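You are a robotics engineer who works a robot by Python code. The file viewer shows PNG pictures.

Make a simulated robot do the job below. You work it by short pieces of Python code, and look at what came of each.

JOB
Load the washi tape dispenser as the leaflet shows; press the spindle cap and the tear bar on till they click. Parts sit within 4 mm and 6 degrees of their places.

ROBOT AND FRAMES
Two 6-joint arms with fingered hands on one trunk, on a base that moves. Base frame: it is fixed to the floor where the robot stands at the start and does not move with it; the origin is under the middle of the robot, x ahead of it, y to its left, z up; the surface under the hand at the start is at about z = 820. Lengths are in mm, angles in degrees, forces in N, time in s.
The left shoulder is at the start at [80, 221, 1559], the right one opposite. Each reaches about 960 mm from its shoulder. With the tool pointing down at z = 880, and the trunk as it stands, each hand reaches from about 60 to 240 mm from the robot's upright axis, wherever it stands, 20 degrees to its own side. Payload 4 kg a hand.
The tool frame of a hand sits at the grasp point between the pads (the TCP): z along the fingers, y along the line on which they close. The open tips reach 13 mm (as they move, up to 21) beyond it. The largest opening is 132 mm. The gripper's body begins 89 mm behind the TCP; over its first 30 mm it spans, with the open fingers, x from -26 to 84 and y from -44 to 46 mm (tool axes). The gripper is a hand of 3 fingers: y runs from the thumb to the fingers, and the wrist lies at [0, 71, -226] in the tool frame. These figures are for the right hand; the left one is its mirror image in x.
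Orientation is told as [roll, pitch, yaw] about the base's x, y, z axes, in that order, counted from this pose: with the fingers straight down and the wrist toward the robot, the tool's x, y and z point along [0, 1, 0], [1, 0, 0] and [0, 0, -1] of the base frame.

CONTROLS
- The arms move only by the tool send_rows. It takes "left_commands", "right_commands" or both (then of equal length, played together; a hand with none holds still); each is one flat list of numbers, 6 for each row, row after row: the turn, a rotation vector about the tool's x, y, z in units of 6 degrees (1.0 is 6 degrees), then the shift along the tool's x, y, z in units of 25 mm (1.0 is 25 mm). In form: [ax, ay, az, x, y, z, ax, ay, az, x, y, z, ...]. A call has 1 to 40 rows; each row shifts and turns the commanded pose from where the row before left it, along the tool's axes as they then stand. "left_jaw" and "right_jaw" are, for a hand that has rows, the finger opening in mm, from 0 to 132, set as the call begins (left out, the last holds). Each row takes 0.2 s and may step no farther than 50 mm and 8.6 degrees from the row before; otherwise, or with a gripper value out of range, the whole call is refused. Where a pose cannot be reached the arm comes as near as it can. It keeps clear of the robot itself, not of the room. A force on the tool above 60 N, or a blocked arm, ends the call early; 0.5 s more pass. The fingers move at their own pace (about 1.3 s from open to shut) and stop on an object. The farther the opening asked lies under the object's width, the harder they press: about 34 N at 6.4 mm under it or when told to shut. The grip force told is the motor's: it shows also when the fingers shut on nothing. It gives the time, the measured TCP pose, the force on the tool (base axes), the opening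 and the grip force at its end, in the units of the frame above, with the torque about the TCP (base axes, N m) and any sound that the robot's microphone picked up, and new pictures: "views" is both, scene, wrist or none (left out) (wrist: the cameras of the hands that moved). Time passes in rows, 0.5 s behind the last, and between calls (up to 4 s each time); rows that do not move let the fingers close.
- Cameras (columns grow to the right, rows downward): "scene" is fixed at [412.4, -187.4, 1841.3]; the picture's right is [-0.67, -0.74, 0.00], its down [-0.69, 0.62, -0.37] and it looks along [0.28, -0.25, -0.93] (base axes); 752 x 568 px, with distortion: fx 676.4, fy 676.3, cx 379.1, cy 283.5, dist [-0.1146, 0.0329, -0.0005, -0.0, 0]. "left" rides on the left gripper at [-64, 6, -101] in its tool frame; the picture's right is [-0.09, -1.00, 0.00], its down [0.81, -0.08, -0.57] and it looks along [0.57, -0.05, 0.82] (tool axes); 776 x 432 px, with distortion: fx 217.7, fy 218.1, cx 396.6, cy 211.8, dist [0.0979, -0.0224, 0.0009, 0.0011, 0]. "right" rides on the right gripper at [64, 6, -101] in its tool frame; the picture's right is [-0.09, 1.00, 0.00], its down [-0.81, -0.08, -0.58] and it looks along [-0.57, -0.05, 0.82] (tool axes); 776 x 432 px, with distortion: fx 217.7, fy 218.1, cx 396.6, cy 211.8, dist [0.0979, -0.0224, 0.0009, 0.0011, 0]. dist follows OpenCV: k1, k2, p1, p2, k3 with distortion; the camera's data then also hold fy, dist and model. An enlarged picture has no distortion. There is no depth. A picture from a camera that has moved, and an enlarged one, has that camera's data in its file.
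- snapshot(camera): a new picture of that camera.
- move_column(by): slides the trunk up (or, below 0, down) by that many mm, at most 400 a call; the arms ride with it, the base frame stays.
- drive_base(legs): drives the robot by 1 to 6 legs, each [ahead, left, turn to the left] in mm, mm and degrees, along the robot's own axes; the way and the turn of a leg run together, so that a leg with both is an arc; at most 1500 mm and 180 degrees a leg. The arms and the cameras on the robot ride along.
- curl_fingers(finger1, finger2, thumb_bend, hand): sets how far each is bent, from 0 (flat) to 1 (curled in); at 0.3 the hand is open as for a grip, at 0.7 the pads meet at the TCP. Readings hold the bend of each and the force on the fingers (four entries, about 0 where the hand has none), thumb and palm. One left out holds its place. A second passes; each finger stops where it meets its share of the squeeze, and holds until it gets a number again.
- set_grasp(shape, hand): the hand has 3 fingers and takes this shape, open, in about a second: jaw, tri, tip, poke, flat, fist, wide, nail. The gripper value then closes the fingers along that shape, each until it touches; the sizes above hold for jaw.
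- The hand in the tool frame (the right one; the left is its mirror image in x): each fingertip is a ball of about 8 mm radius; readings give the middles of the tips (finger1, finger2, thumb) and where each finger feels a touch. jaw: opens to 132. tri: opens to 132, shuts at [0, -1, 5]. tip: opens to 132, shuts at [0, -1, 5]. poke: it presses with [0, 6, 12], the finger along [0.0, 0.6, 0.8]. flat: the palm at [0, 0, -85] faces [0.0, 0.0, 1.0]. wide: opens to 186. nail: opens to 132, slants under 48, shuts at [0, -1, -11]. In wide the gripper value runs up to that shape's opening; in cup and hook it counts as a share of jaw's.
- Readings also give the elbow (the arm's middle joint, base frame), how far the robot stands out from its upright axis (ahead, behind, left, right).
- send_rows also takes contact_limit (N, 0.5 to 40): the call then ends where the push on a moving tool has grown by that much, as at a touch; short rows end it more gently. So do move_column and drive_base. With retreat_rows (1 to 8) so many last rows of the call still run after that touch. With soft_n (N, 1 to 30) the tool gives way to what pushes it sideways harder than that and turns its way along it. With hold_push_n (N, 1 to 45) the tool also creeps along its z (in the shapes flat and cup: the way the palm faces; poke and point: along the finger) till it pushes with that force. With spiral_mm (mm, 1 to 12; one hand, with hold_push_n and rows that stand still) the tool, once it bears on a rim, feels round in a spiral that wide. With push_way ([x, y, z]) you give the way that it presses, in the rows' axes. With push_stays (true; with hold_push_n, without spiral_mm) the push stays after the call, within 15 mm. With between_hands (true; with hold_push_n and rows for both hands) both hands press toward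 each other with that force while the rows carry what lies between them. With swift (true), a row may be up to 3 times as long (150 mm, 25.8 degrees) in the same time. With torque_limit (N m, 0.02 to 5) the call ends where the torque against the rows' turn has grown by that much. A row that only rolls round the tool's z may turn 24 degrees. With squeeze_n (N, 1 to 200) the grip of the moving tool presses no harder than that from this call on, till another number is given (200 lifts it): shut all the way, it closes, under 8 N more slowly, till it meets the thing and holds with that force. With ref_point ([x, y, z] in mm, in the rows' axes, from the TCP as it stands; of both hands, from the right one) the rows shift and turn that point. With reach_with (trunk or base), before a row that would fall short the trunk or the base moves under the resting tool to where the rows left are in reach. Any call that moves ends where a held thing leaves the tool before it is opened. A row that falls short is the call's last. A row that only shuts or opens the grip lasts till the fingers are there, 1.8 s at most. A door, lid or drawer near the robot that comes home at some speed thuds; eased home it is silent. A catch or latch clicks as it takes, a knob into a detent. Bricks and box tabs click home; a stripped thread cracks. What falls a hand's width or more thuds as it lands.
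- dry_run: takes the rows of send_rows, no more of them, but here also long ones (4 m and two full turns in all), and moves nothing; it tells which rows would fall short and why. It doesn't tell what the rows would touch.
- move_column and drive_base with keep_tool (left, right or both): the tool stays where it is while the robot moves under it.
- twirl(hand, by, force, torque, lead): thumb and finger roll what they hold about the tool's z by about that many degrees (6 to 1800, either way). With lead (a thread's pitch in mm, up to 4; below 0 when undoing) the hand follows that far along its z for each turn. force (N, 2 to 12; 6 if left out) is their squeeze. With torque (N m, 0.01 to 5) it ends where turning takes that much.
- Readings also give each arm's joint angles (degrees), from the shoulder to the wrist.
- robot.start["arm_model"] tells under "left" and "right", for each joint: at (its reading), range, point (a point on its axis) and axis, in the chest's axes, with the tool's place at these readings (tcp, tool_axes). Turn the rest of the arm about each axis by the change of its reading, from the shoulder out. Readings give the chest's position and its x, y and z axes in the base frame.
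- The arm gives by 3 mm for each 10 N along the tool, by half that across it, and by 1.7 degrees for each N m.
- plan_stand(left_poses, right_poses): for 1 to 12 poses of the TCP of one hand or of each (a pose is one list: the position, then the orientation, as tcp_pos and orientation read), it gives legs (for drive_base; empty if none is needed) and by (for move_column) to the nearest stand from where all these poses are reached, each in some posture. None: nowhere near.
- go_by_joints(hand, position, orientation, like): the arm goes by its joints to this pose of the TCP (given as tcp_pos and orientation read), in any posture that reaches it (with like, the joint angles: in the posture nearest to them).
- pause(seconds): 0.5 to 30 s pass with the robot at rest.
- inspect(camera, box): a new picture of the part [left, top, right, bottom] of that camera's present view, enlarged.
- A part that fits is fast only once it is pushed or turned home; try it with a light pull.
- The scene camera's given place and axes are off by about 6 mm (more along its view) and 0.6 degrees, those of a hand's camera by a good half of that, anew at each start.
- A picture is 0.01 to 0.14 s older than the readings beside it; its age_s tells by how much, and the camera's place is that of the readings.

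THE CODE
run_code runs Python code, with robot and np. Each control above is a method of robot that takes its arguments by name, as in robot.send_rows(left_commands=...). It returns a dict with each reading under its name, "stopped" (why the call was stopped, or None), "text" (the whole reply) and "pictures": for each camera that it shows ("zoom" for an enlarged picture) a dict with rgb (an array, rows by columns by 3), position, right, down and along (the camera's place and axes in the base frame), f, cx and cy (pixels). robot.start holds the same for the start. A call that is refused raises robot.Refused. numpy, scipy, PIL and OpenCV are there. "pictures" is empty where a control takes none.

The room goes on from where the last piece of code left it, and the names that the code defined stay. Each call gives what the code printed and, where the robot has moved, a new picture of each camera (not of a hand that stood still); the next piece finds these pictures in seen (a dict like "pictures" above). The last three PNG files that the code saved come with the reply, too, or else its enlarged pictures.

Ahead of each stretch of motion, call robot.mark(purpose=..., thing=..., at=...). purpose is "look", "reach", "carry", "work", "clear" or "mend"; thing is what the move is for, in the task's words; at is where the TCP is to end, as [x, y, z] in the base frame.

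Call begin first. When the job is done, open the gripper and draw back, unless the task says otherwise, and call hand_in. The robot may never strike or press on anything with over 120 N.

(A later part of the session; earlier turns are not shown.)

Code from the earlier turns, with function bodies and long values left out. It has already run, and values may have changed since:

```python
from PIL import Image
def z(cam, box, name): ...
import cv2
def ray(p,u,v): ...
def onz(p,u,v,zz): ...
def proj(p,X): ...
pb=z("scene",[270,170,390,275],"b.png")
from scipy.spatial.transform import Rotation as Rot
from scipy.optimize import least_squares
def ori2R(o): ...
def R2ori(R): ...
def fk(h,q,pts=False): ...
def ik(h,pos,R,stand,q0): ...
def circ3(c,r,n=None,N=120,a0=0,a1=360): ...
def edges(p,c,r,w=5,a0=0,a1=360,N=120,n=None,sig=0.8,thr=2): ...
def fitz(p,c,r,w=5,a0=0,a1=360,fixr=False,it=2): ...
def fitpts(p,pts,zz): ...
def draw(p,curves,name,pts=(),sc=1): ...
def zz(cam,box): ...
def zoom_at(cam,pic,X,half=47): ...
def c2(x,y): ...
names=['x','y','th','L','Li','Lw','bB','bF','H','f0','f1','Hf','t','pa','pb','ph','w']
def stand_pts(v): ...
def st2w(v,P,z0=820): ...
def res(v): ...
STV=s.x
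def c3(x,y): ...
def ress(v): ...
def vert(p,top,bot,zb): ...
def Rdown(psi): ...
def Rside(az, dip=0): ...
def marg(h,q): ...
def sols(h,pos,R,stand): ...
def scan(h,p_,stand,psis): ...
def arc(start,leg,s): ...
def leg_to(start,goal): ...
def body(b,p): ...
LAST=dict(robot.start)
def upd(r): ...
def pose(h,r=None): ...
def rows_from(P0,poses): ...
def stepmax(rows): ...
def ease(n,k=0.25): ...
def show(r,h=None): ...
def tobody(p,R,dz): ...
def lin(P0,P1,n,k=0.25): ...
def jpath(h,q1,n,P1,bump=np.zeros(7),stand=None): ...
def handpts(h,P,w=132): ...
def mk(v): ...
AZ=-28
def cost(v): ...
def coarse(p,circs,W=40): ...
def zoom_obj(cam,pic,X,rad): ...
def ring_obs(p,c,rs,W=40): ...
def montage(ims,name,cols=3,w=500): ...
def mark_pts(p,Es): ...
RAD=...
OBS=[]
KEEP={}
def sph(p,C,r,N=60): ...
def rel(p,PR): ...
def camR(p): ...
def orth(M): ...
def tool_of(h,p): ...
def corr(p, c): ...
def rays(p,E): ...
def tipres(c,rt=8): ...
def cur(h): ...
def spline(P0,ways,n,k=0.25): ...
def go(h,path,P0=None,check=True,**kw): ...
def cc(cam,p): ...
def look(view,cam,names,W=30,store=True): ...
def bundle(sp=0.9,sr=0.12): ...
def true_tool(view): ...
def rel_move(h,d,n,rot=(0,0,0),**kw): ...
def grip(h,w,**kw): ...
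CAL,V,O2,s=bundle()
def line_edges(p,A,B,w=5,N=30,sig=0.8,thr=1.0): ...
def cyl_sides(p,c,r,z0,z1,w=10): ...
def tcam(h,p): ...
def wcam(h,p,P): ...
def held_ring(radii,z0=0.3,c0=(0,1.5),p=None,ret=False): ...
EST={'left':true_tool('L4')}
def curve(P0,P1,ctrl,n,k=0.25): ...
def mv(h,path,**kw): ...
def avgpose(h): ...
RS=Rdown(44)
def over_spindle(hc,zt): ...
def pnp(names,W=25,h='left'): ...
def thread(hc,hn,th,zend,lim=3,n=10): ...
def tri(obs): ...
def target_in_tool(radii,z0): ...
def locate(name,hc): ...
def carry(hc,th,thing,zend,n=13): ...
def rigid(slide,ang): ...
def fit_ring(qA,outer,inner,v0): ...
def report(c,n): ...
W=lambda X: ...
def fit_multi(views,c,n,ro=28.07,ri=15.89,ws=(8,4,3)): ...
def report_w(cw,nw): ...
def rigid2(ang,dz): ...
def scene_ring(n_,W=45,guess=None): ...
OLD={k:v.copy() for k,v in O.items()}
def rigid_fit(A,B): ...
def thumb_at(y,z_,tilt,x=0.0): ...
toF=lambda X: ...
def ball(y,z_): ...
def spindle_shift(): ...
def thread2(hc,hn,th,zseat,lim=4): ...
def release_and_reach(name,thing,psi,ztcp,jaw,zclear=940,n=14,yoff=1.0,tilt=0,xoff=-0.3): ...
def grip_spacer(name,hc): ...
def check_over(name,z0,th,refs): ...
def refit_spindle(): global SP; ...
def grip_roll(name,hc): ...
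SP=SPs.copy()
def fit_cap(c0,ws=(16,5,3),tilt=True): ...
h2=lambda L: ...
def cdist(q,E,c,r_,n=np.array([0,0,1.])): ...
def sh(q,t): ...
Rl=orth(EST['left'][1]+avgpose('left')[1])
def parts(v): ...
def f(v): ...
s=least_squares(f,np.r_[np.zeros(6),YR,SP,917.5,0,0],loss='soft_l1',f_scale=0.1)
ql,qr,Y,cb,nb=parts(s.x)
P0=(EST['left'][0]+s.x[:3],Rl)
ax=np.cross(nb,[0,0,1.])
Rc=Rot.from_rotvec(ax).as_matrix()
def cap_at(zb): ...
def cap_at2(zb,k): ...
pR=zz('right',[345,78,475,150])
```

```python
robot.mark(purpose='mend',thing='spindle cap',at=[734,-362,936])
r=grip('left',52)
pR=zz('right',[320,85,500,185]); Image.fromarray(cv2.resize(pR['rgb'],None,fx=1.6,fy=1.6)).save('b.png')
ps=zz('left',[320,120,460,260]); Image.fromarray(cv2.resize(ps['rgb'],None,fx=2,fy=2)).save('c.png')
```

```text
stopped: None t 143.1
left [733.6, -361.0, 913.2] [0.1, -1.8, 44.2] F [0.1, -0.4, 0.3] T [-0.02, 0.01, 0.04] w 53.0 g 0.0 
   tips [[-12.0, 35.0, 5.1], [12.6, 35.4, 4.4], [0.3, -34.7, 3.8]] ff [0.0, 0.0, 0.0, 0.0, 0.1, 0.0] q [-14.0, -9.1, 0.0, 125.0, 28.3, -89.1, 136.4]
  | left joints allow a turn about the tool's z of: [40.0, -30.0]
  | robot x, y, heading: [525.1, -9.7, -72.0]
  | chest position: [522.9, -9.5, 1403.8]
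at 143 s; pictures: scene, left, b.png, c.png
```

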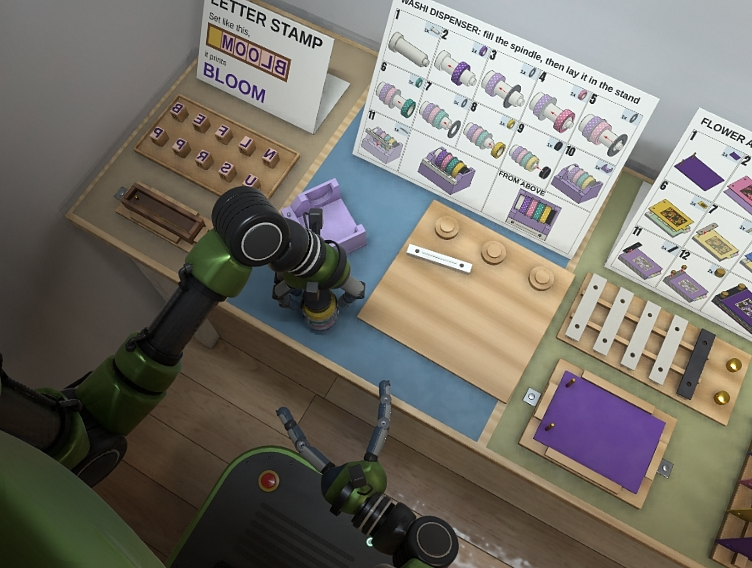

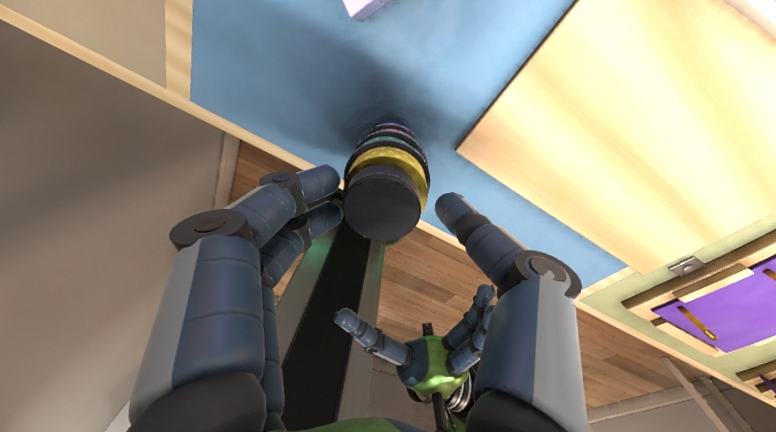

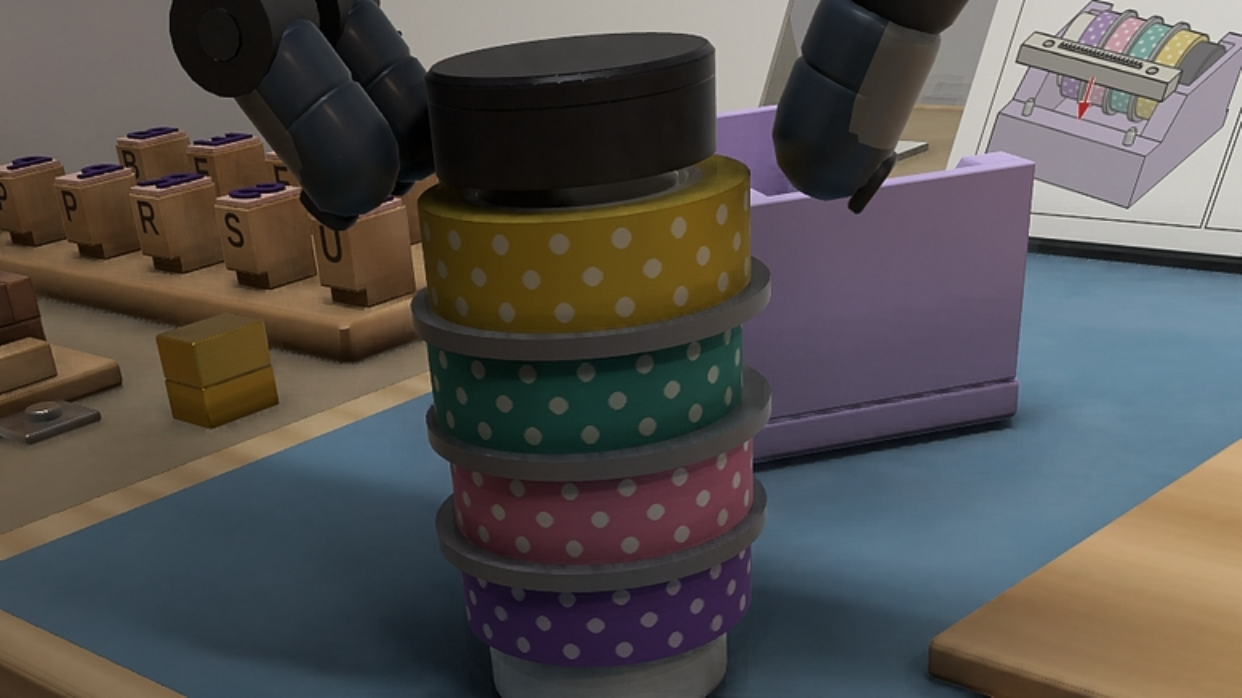

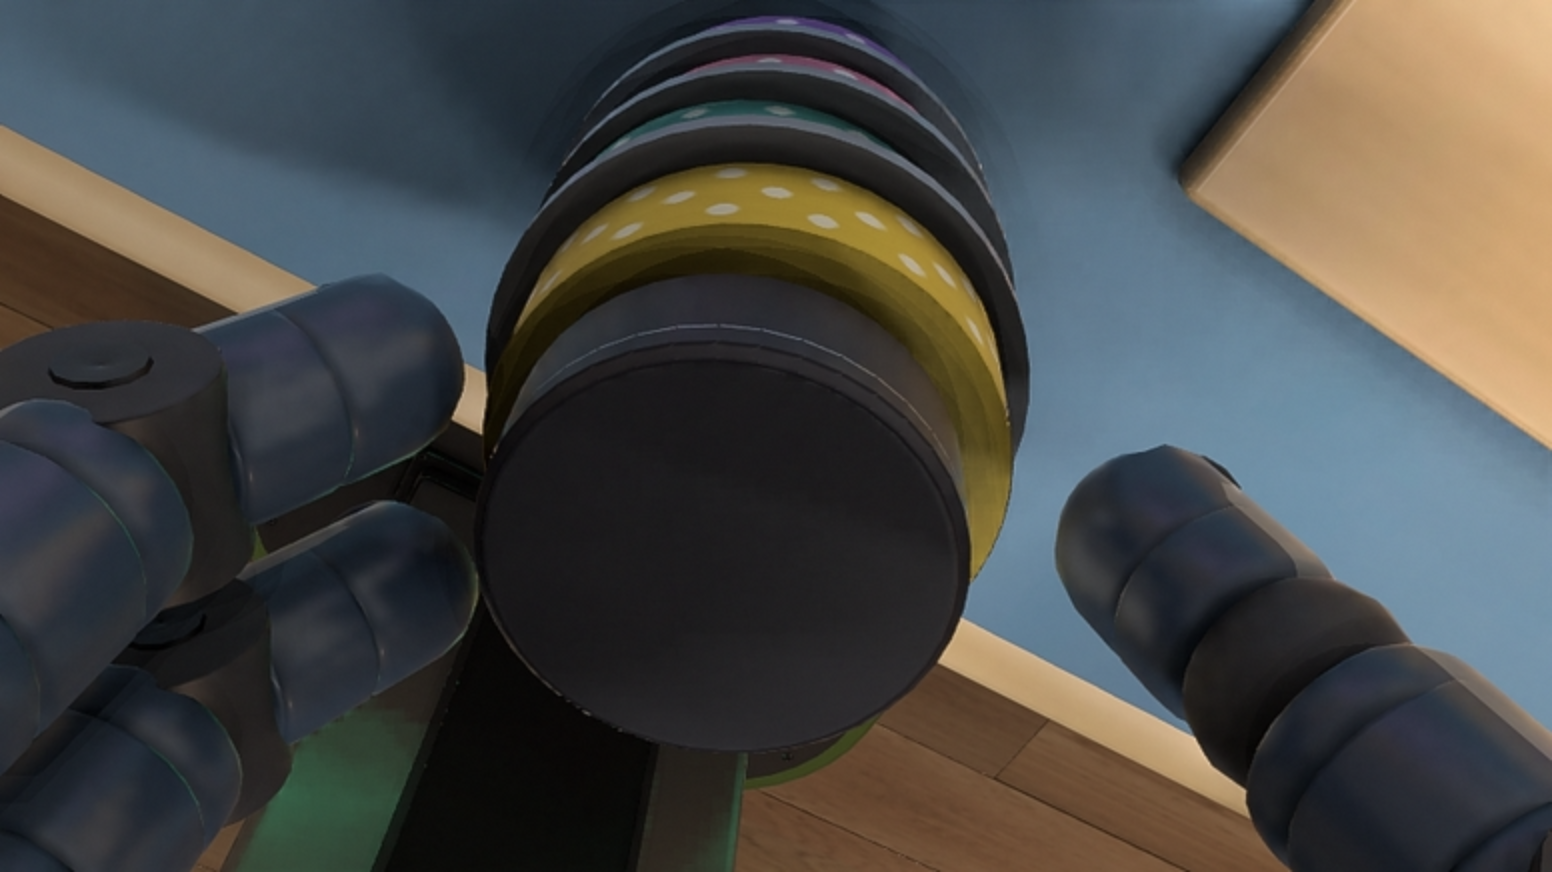

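```python
Rl=avgpose('left')[1]; q=wcam('left',ps,(np.zeros(3),Rl))
Lt=h2([(720,360),(620,378),(530,435),(483,540),(520,650),(820,378),(900,430),(955,510)]); Lf=h2([(560,700),(640,740),(730,752),(830,735),(920,680),(968,590)]); Lb=h2([(740,274),(660,287),(590,318),(830,290),(890,325)])
Ly=h2([(750,224),(660,238),(580,280),(520,345),(850,243),(930,295),(990,375),(1012,470)])
def f(v): c=v[:3]; return np.r_[cdist(q,Lt,c,19.75),cdist(q,Lf,c-[0,0,1.3],21),cdist(q,Lb,c-[0,0,14],21),cdist(q,Ly,np.r_[v[3:5],c[2]-17.2],24.84)]
s=least_squares(f,[2,2,6,2,2],loss='soft_l1',f_scale=0.2); print(s.x,np.abs(s.fun).mean())
qr=corr(pR,CAL['right']); CAPTOP=919.7
SP=SP+2.7*np.array([0.485,0.875]); print('tcp est',np.r_[SP,CAPTOP]-s.x[:3],'read',avgpose('left')[0])
SP=(SP+(avgpose('left')[0]+s.x[:3])[:2])/2; print(SP)
EST['left']=(np.r_[SP,CAPTOP]-s.x[:3],Rl); P0=EST['left']
T=np.r_[SP,0]-RS@np.array([0,0.5,0])
robot.mark(purpose='reach',thing='spindle cap',at=[float(T[0]),float(T[1]),936])
r=mv('left',[(P0[0]+[0.5,0.5,9],P0[1]),(np.r_[T[:2],933],RS),(np.r_[T[:2],941],RS)])
r=grip('left',3,squeeze_n=200)
pR=zz('right',[345,60,475,132]); Image.fromarray(cv2.resize(pR['rgb'],None,fx=2,fy=2)).save('b.png')
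ps=zz('left',[320,130,460,240]); Image.fromarray(cv2.resize(ps['rgb'],None,fx=2,fy=2)).save('c.png')
```

```text
[2.58 1.37 6.26 0.99 1.46] 0.29619021014042013
tcp est [ 732.43 -360.51  913.44] read [ 733.86 -360.66  913.35]
[ 735.72 -359.21]
stopped: None t 144.2
left [737.6, -360.3, 942.5] [-0.1, 0.1, 43.7] F [0.6, -0.3, -0.7] T [0.0, 0.02, -0.04] w 52.4 g 0.1 
   tips [[-11.2, 34.1, 5.4], [12.1, 34.4, 5.3], [0.3, -34.7, 3.8]] ff [0.0, 0.0, 0.0, 0.1, 0.1, 0.1] q [-12.4, -8.4, 0.0, 129.0, 30.5, -92.6, 137.0]
  | left joints allow a turn about the tool's z of: [40.0, -30.0]
  | robot x, y, heading: [525.1, -9.7, -72.0]
  | chest position: [522.9, -9.6, 1403.8]
stopped: None t 146.6
left [737.4, -360.3, 942.5] [-0.1, 0.0, 43.7] F [0.1, -0.6, 0.0] T [-0.01, 0.0, 0.02] w 3.6 g 0.1 
   tips [[-11.6, 8.9, 5.2], [11.9, 8.7, 5.9], [0.8, -10.0, 3.1]] ff [0.0, 0.0, 0.0, 0.1, 0.0, 0.1] q [-12.4, -8.4, 0.0, 128.9, 30.5, -92.7, 137.0]
  | left joints allow a turn about the tool's z of: [40.0, -30.0]
  | robot x, y, heading: [525.1, -9.7, -72.0]
  | chest position: [522.9, -9.5, 1403.8]
at 147 s; pictures: scene, left, b.png, c.png
```

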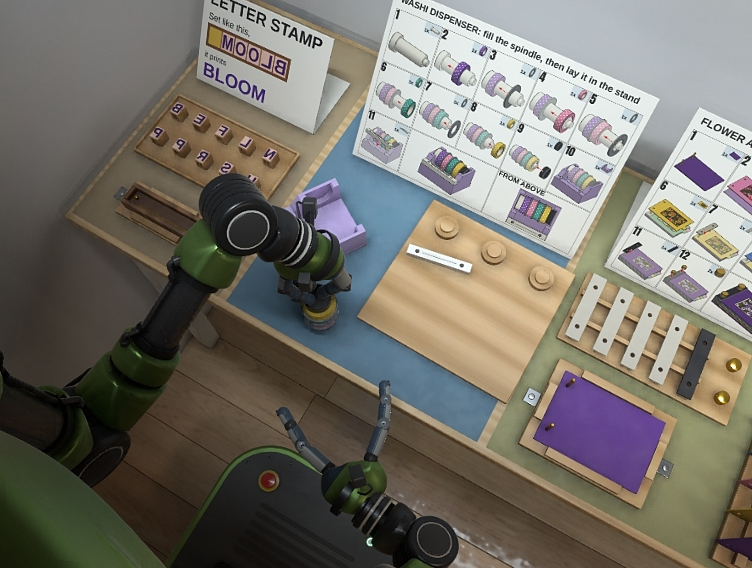

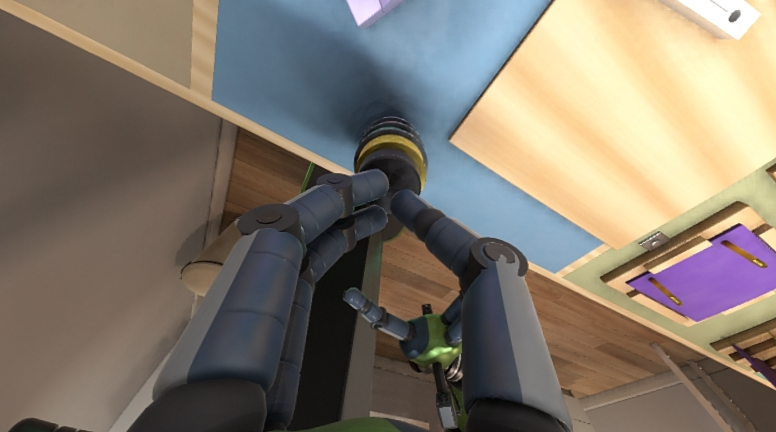

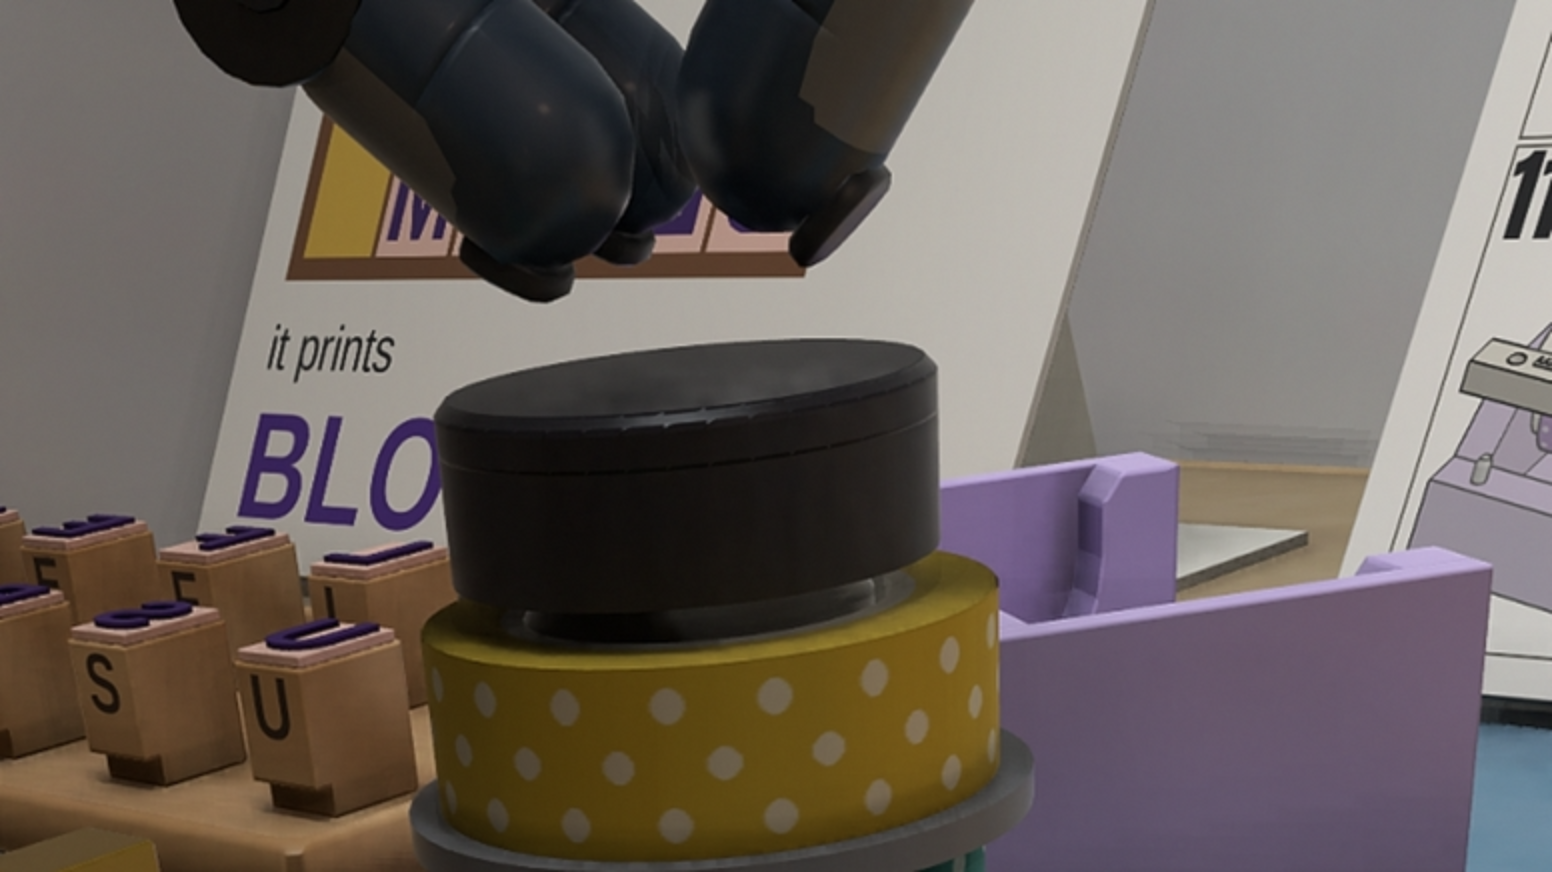

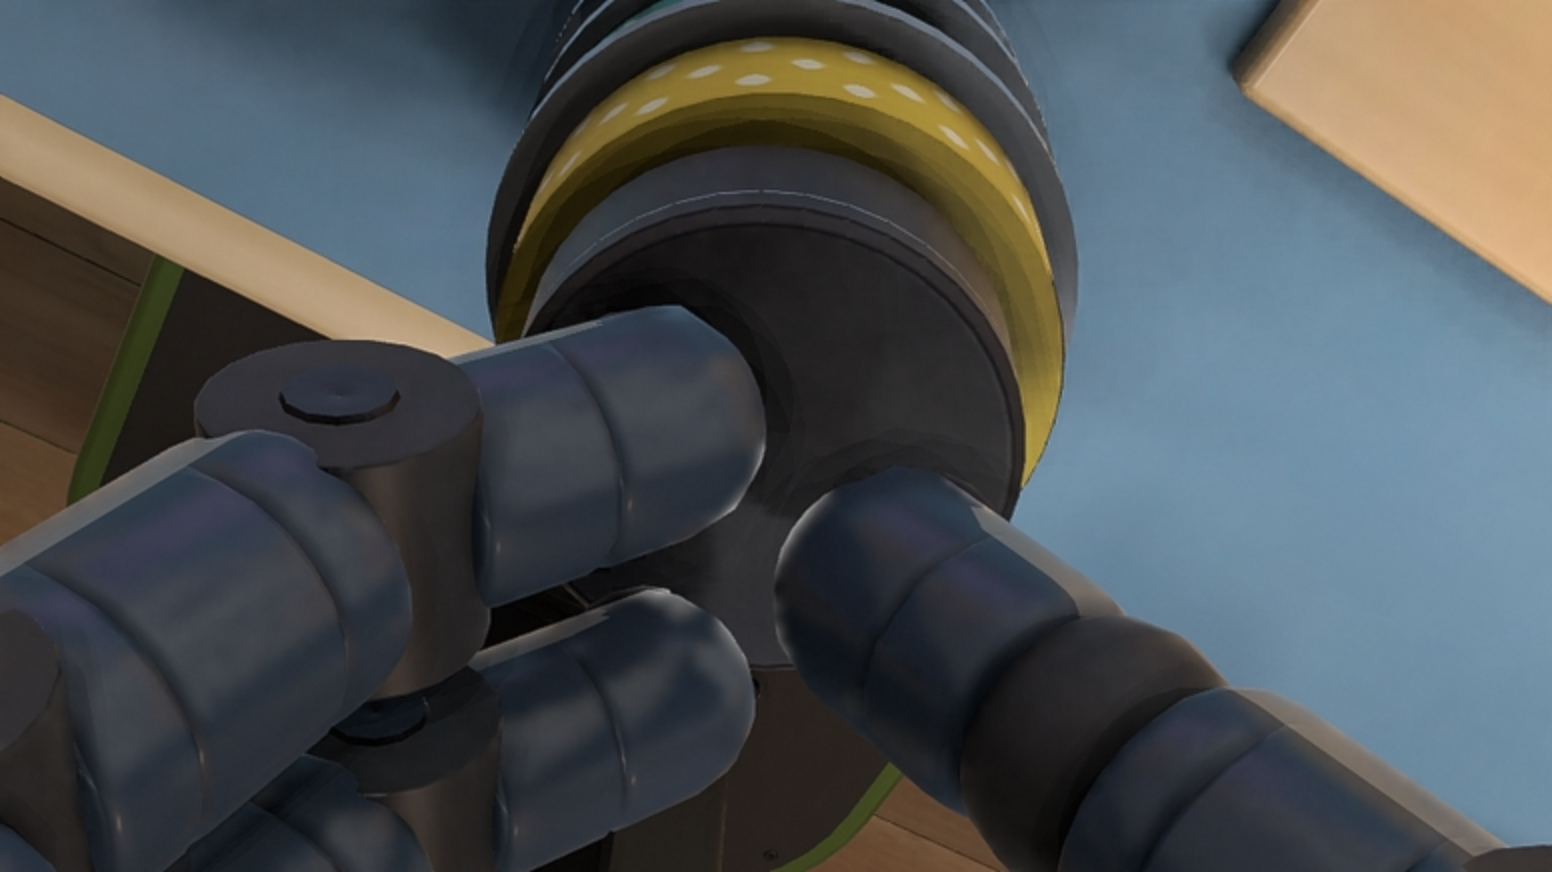

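```python
robot.mark(purpose='work',thing='spindle cap',at=[735,-361,933])
P0=EST['left']; b=P0[0]+RS@np.array([0,-2.0,0])
r=mv('left',[(b-[0,0,dz],RS) for dz in (4,7,9,11,13,15,17,19,21,23)],contact_limit=25)
pR=zz('right',[345,60,475,132]); Image.fromarray(cv2.resize(pR['rgb'],None,fx=2,fy=2)).save('b.png')
```

```text
stopped: stopped in row 10 (left hand): the force on the tool changed by as much as was asked; the commanded pose now lies on the row's line, as far along as the tool got t 149.2
left [736.3, -363.3, 933.0] [0.0, 0.2, 43.7] F [-0.2, 0.4, 4.8] T [0.07, 0.04, -0.03] w 2.3 g 0.0 
   tips [[-11.6, 8.9, 5.2], [11.9, 8.9, 4.5], [0.1, -9.7, 3.4]] ff [0.5, 1.8, 0.1, 0.0, 2.1, 0.0] q [-12.8, -8.5, 0.0, 127.7, 30.4, -91.2, 136.5]
  | left joints allow a turn about the tool's z of: [40.0, -30.0]
  | robot x, y, heading: [525.1, -9.7, -72.0]
  | chest position: [523.9, -10.0, 1403.1]
  | heard: snap
  | stopped in row 10 (left hand): the force on the tool changed by as much as was asked; the commanded pose now lies on the row's line, as far along as the tool got
at 149 s; pictures: scene, left, b.png
```

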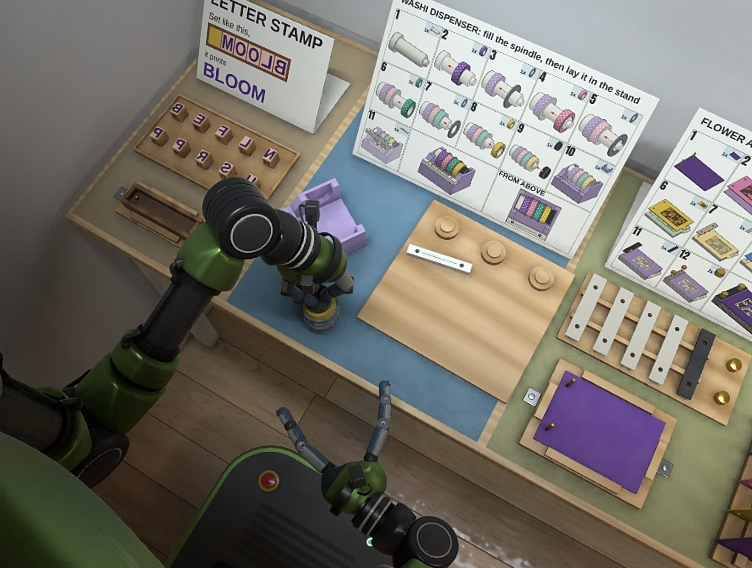

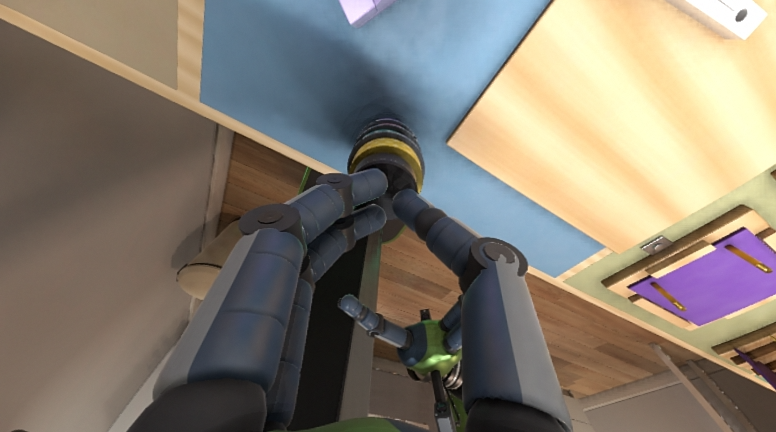

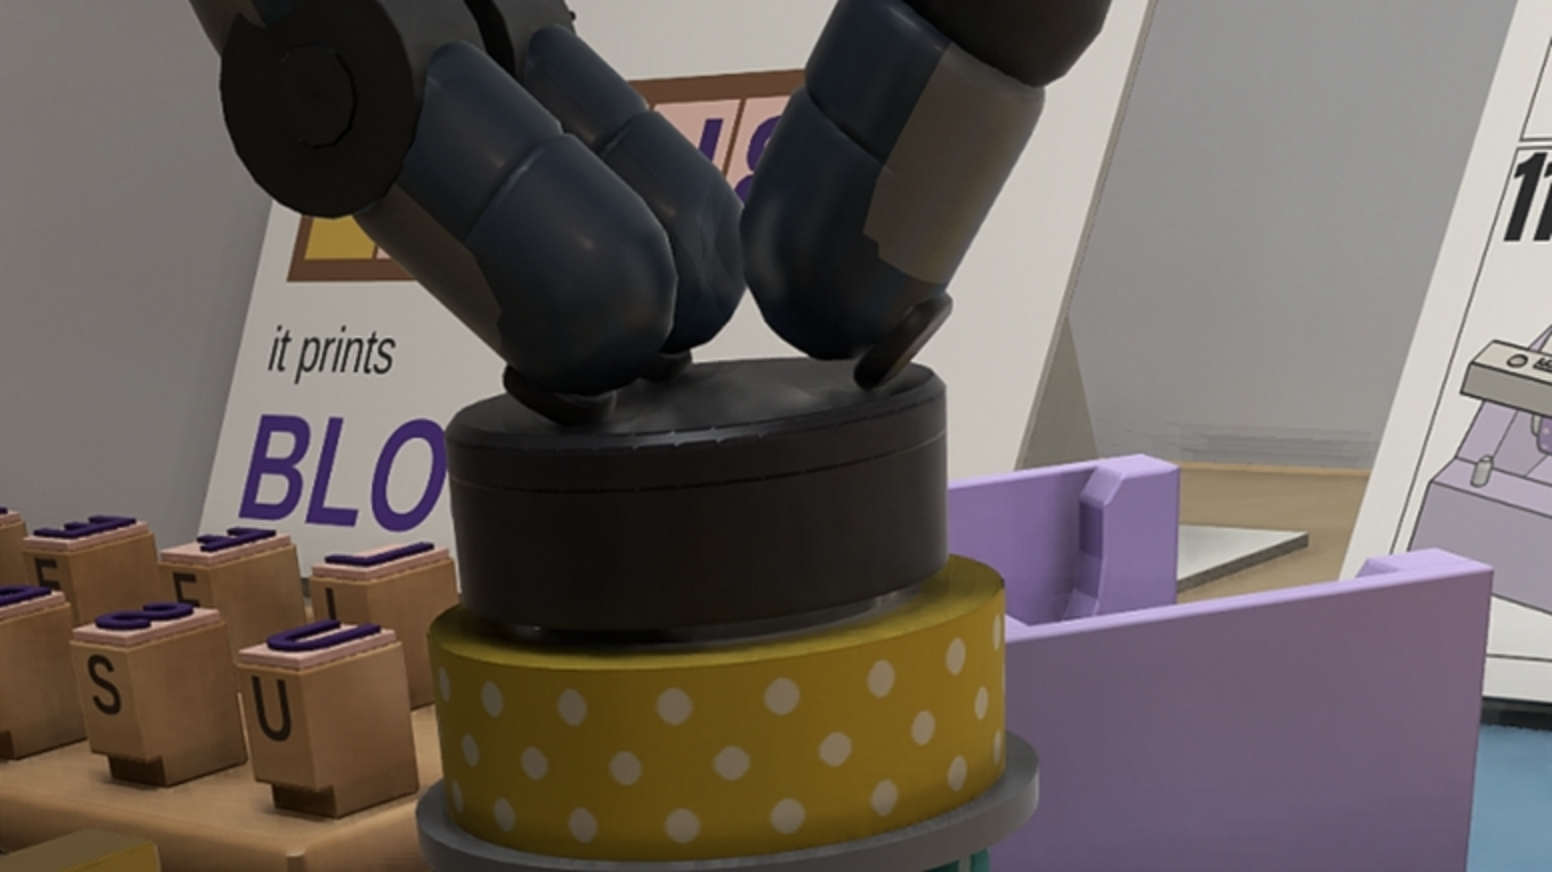

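```python
pT1=zz('right',[195,185,325,257]); pT2=zz('right',[490,145,650,234]); P,R=pose('right')
for p,nm in ((pT1,'a.png'),(pT2,'b.png')):
    q=tcam('right',p); draw(q,[sph(q,np.array(t),r_) for t,r_ in (((12,74,5),8),((-12,74,5),8),((0,-74.8,4.1),9))],nm,sc=2)
print(CAL['right'])
st=(523.5,-9.5,-71.8,1403.0)
def arm_pts(h,q):
    T,R,Pj=fk(h,q,True); Rb=Rot.from_euler('z',st[2],degrees=True).as_matrix(); K=np.array([Pj[1],Pj[3],Pj[5],T-R[:,2]*100,T])@Rb.T+[st[0],st[1],st[3]]
    return np.vstack([np.linspace(K[i],K[i+1],8) for i in range(4)]),K
qg,e=ik('right',(735,-360,877),Rside(AZ),st,LAST['right_joint angles']); qp,e2=ik('right',(847,-478,868),Rdown(75.6),st,[-45,33,0,71,-39,-92,-109]); qh,e3=ik('right',(847,-478,915),Rdown(75.6),st,qp)
qb,e4=ik('right',(684,-566,843),Rdown(59),st,qp); qb2,e5=ik('right',(862,-420,866),Rdown(75.6),st,qp); qb3,e6=ik('right',(780,-480,930),Rdown(66),st,qp)
for q_,e_ in ((qg,e),(qp,e2),(qh,e3),(qb,e4),(qb2,e5),(qb3,e6)): print(np.round(q_),round(e_,1),np.round(arm_pts('right',q_)[1][1:3]).tolist())
for T in [(1010,-330,990),(1040,-330,960),(1060,-300,950)]:
    ql,e=ik('left',T,Rdown(60),st,LAST['left_joint angles']); A,K=arm_pts('left',ql)
    print(T,np.round(ql),round(e,1),np.round(K[1:3]).tolist(),[round(np.linalg.norm(A[:,None]-arm_pts('right',q_)[0][None],axis=2).min()) for q_ in (qg,qp,qh,qb2)])
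```

```text
[ 0.46 -0.42  2.08  0.36  0.02 -0.15]
[-26. -17.   0.  86. 103. -60. -24.] 0.0 [[288.0, -98.0, 1034.0], [503.0, -317.0, 877.0]]
[ -46.   34.    0.   59.  -39.  -85. -101.] 0.0 [[557.0, -258.0, 1114.0], [865.0, -410.0, 1094.0]]
[ -46.   34.    0.   67.  -39.  -91. -106.] 0.0 [[557.0, -258.0, 1115.0], [865.0, -410.0, 1141.0]]
[ -29.   22.    0.   74.  -39.  -87. -103.] 0.0 [[469.0, -271.0, 1071.0], [720.0, -505.0, 1069.0]]
[-51.  32.   0.  62. -40. -89. -97.] 0.0 [[557.0, -232.0, 1107.0], [880.0, -352.0, 1092.0]]
[ -42.   27.    0.   82.  -40. -100. -106.] 0.0 [[515.0, -250.0, 1085.0], [809.0, -415.0, 1156.0]]
(1010, -330, 990) [  30.    8.    0.  120.   42. -111.  124.] 0.0 [[826.0, -73.0, 1037.0], [1045.0, -269.0, 1216.0]] [299, 166, 173, 132]
(1040, -330, 960) [  33.    9.    0.  113.   42. -108.  118.] 0.0 [[833.0, -73.0, 1038.0], [1075.0, -269.0, 1186.0]] [318, 195, 209, 165]
(1060, -300, 950) [  38.    8.    0.  112.   43. -110.  113.] 0.0 [[834.0, -63.0, 1037.0], [1095.0, -239.0, 1176.0]] [338, 228, 242, 192]
at 149 s; pictures: a.png, b.png
```

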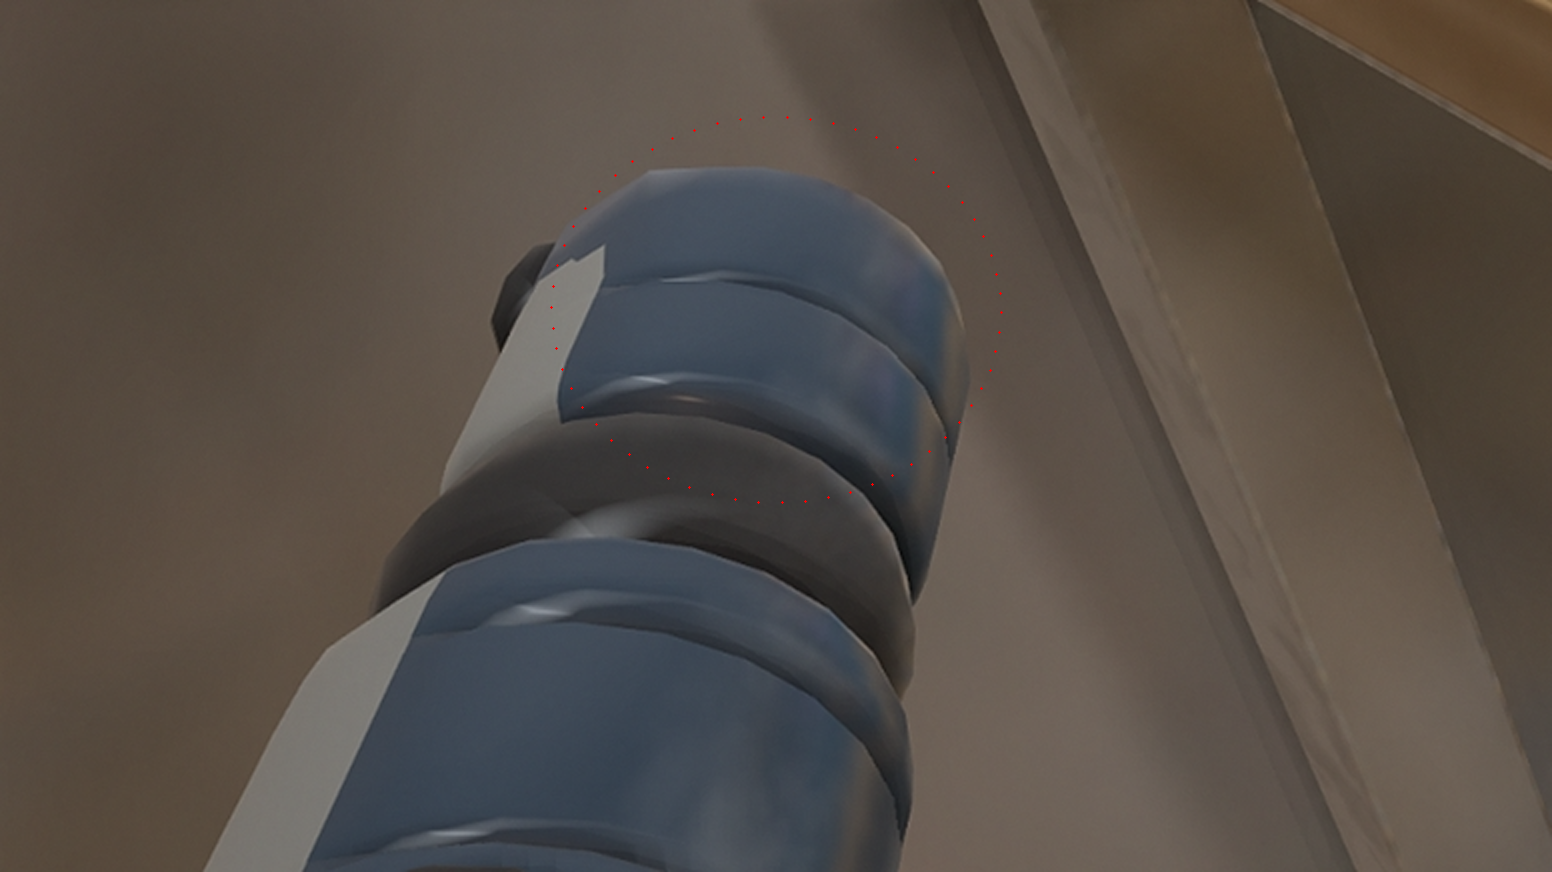

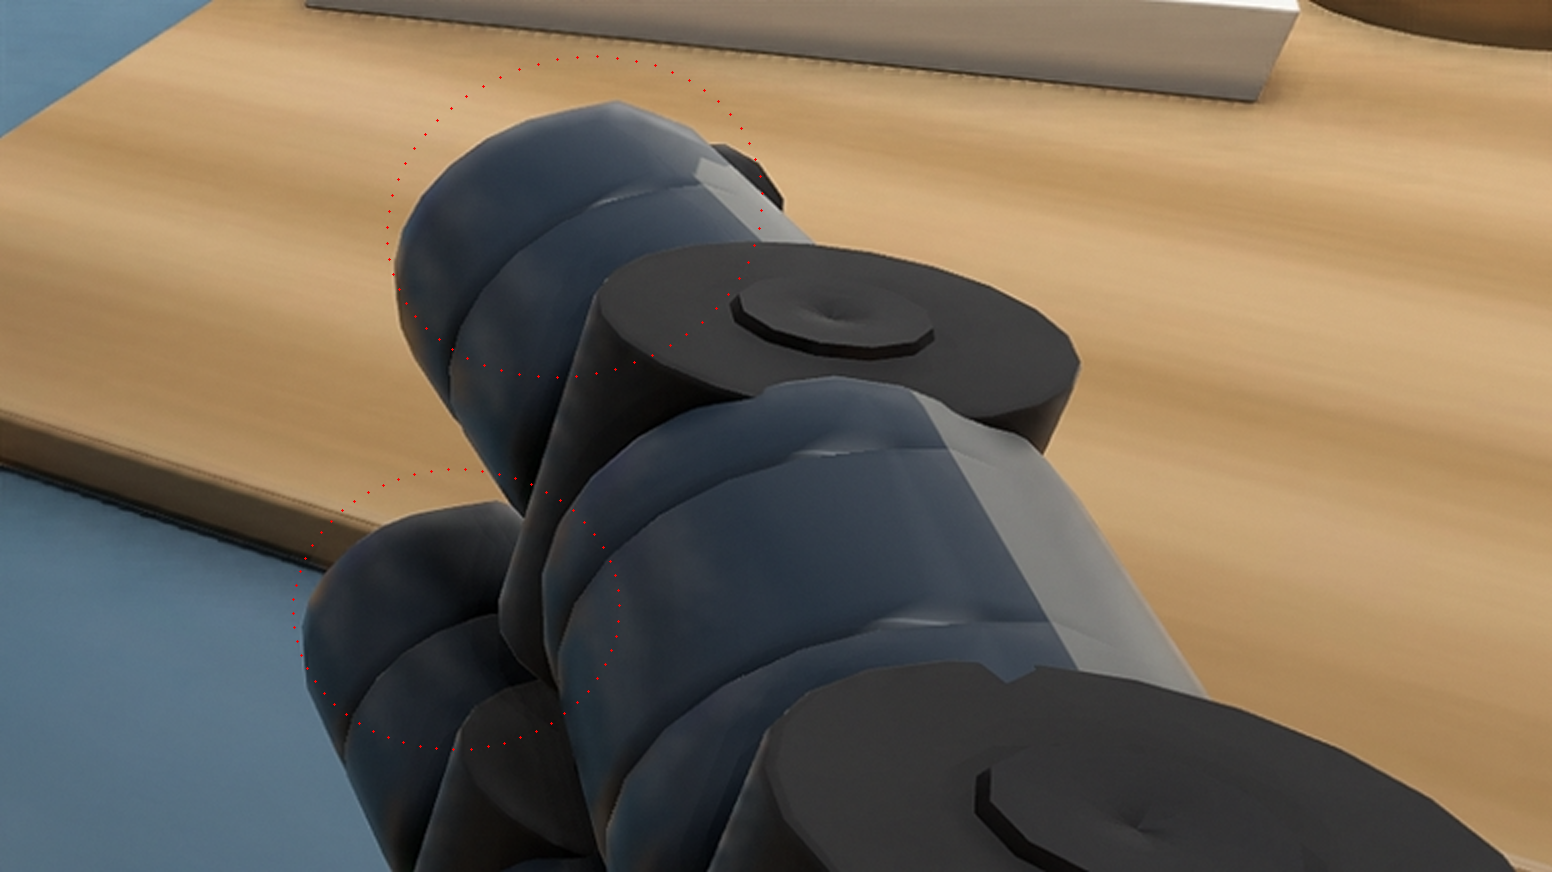

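```python
pbc=corr(pb,CAL['scene'])
def res(v):
    S=stand_pts(v); return (proj(pbc,st2w(v,[s[0] for s in S],821))-np.array([c2(*s[1]) for s in S])).ravel()
s=least_squares(res,STV); STV=s.x; print(dict(zip(names,np.round(s.x,2).tolist())))
Pw=st2w(STV,[s_[0] for s_ in stand_pts(STV)],821)
q=corr(KEEP['R1_st'],CAL['right']); draw(q,list(Pw),'a.png',sc=2); print(np.round(proj(q,Pw)*2+.5).astype(int).tolist())
```

```text
{'x': 847.32, 'y': -477.24, 'th': 165.83, 'L': 55.27, 'Li': 40.64, 'Lw': 50.46, 'bB': -33.95, 'bF': 34.43, 'H': 54.95, 'f0': 50.62, 'f1': 67.97, 'Hf': 32.93, 't': 9.09, 'pa': 38.18, 'pb': 60.56, 'ph': 9.48, 'w': 24.45}
[[1145, 387], [737, 475], [874, 103], [534, 170], [905, 135], [557, 204], [1103, 342], [705, 427], [884, 113], [1131, 372], [541, 181], [726, 459], [373, 306], [537, 634], [642, 611], [460, 288], [549, 792], [546, 750], [899, 344], [1124, 617], [647, 727], [429, 297], [548, 517], [433, 341], [551, 565], [592, 171], [837, 123]]
at 149 s; pictures: a.png
```

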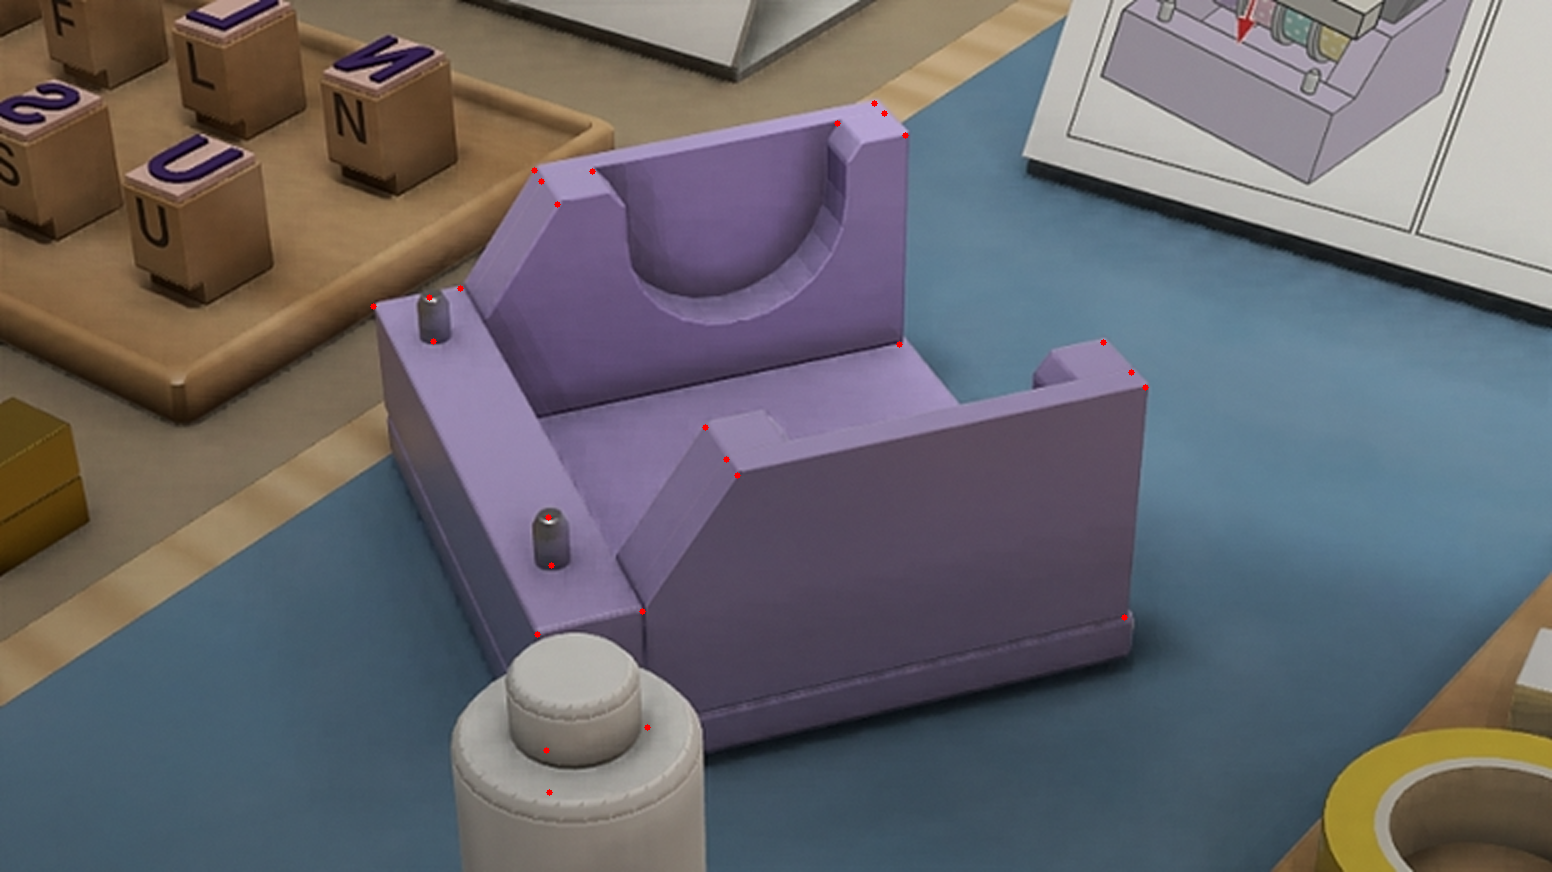

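```python
TS=[(pT1,h2([(650,171),(735,168),(815,178),(890,215),(940,262),(965,340)]),(0,-74.8,4.3),9),(pT2,h2([(615,101),(530,121),(455,166),(410,215),(394,280)]),(12,74,5),8),(pT2,h2([(495,501),(420,516),(355,547),(312,597),(302,640)]),(-12,74,5),8)]
cor={0:(1147,384),1:(738,473),2:(875,100),3:(535,166),4:(907,132),5:(558,201),6:(1104,340),7:(705,424),12:(374,304),14:(643,609),21:(430,296),22:(549,516)}
yel=[o for o in OBS if o[0]=='R1']
def f(v):
    global CAL
    old=CAL['right']; CAL['right']=v[:6]; out=[]
    for p,E,t,r_ in TS:
        q=tcam('right',p); out.append((np.linalg.norm(np.cross(rays(q,E),np.array(t)-q['position']),axis=1)-r_)/0.7)
    CAL['right']=old
    q=corr(KEEP['R1_st'],v[:6]+v[6:12]); out.append((proj(q,Pw[list(cor)])-h2(list(cor.values()))).ravel()/1.5)
    for _,_,n_,k,p,E in yel:
        out.append(cdist(corr(p,v[:6]+v[6:12]),E[::10],OLD['yellow'],RAD['yellow'][k])/0.4)
    return np.concatenate(out+[v[:6]/[3,3,3,.35,.35,.35],v[6:12]/[.9,.9,.9,.12,.12,.12]])
s=least_squares(f,np.r_[CAL['right'],np.zeros(6)]); print(s.x,s.cost); CAL['right']=s.x[:6]
# spindle in the right tool frame
pS_=zz('right',[320,85,500,200]); EST['right']=avgpose('right'); q=wcam('right',pS_,EST['right']); print(EST['right'][0],R2ori(EST['right'][1]))
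SPn=np.array([735.2,-359.6])
draw(q,[circ3(np.r_[SPn,h],r_,None,40) for h,r_ in ((821,21),(918,19.75),(904,21),(887.6,28.07),(851.4,28.07))],'a.png',sc=2)
```

```text
[ 1.02 -3.55  3.61  0.04  0.   -0.19 -0.21  0.73 -0.95 -0.03 -0.02 -0.03] 6.91359851849815
[ 607.74 -279.53  884.53] [  89.8    -0.1  -117.97]
at 149 s; pictures: a.png
```

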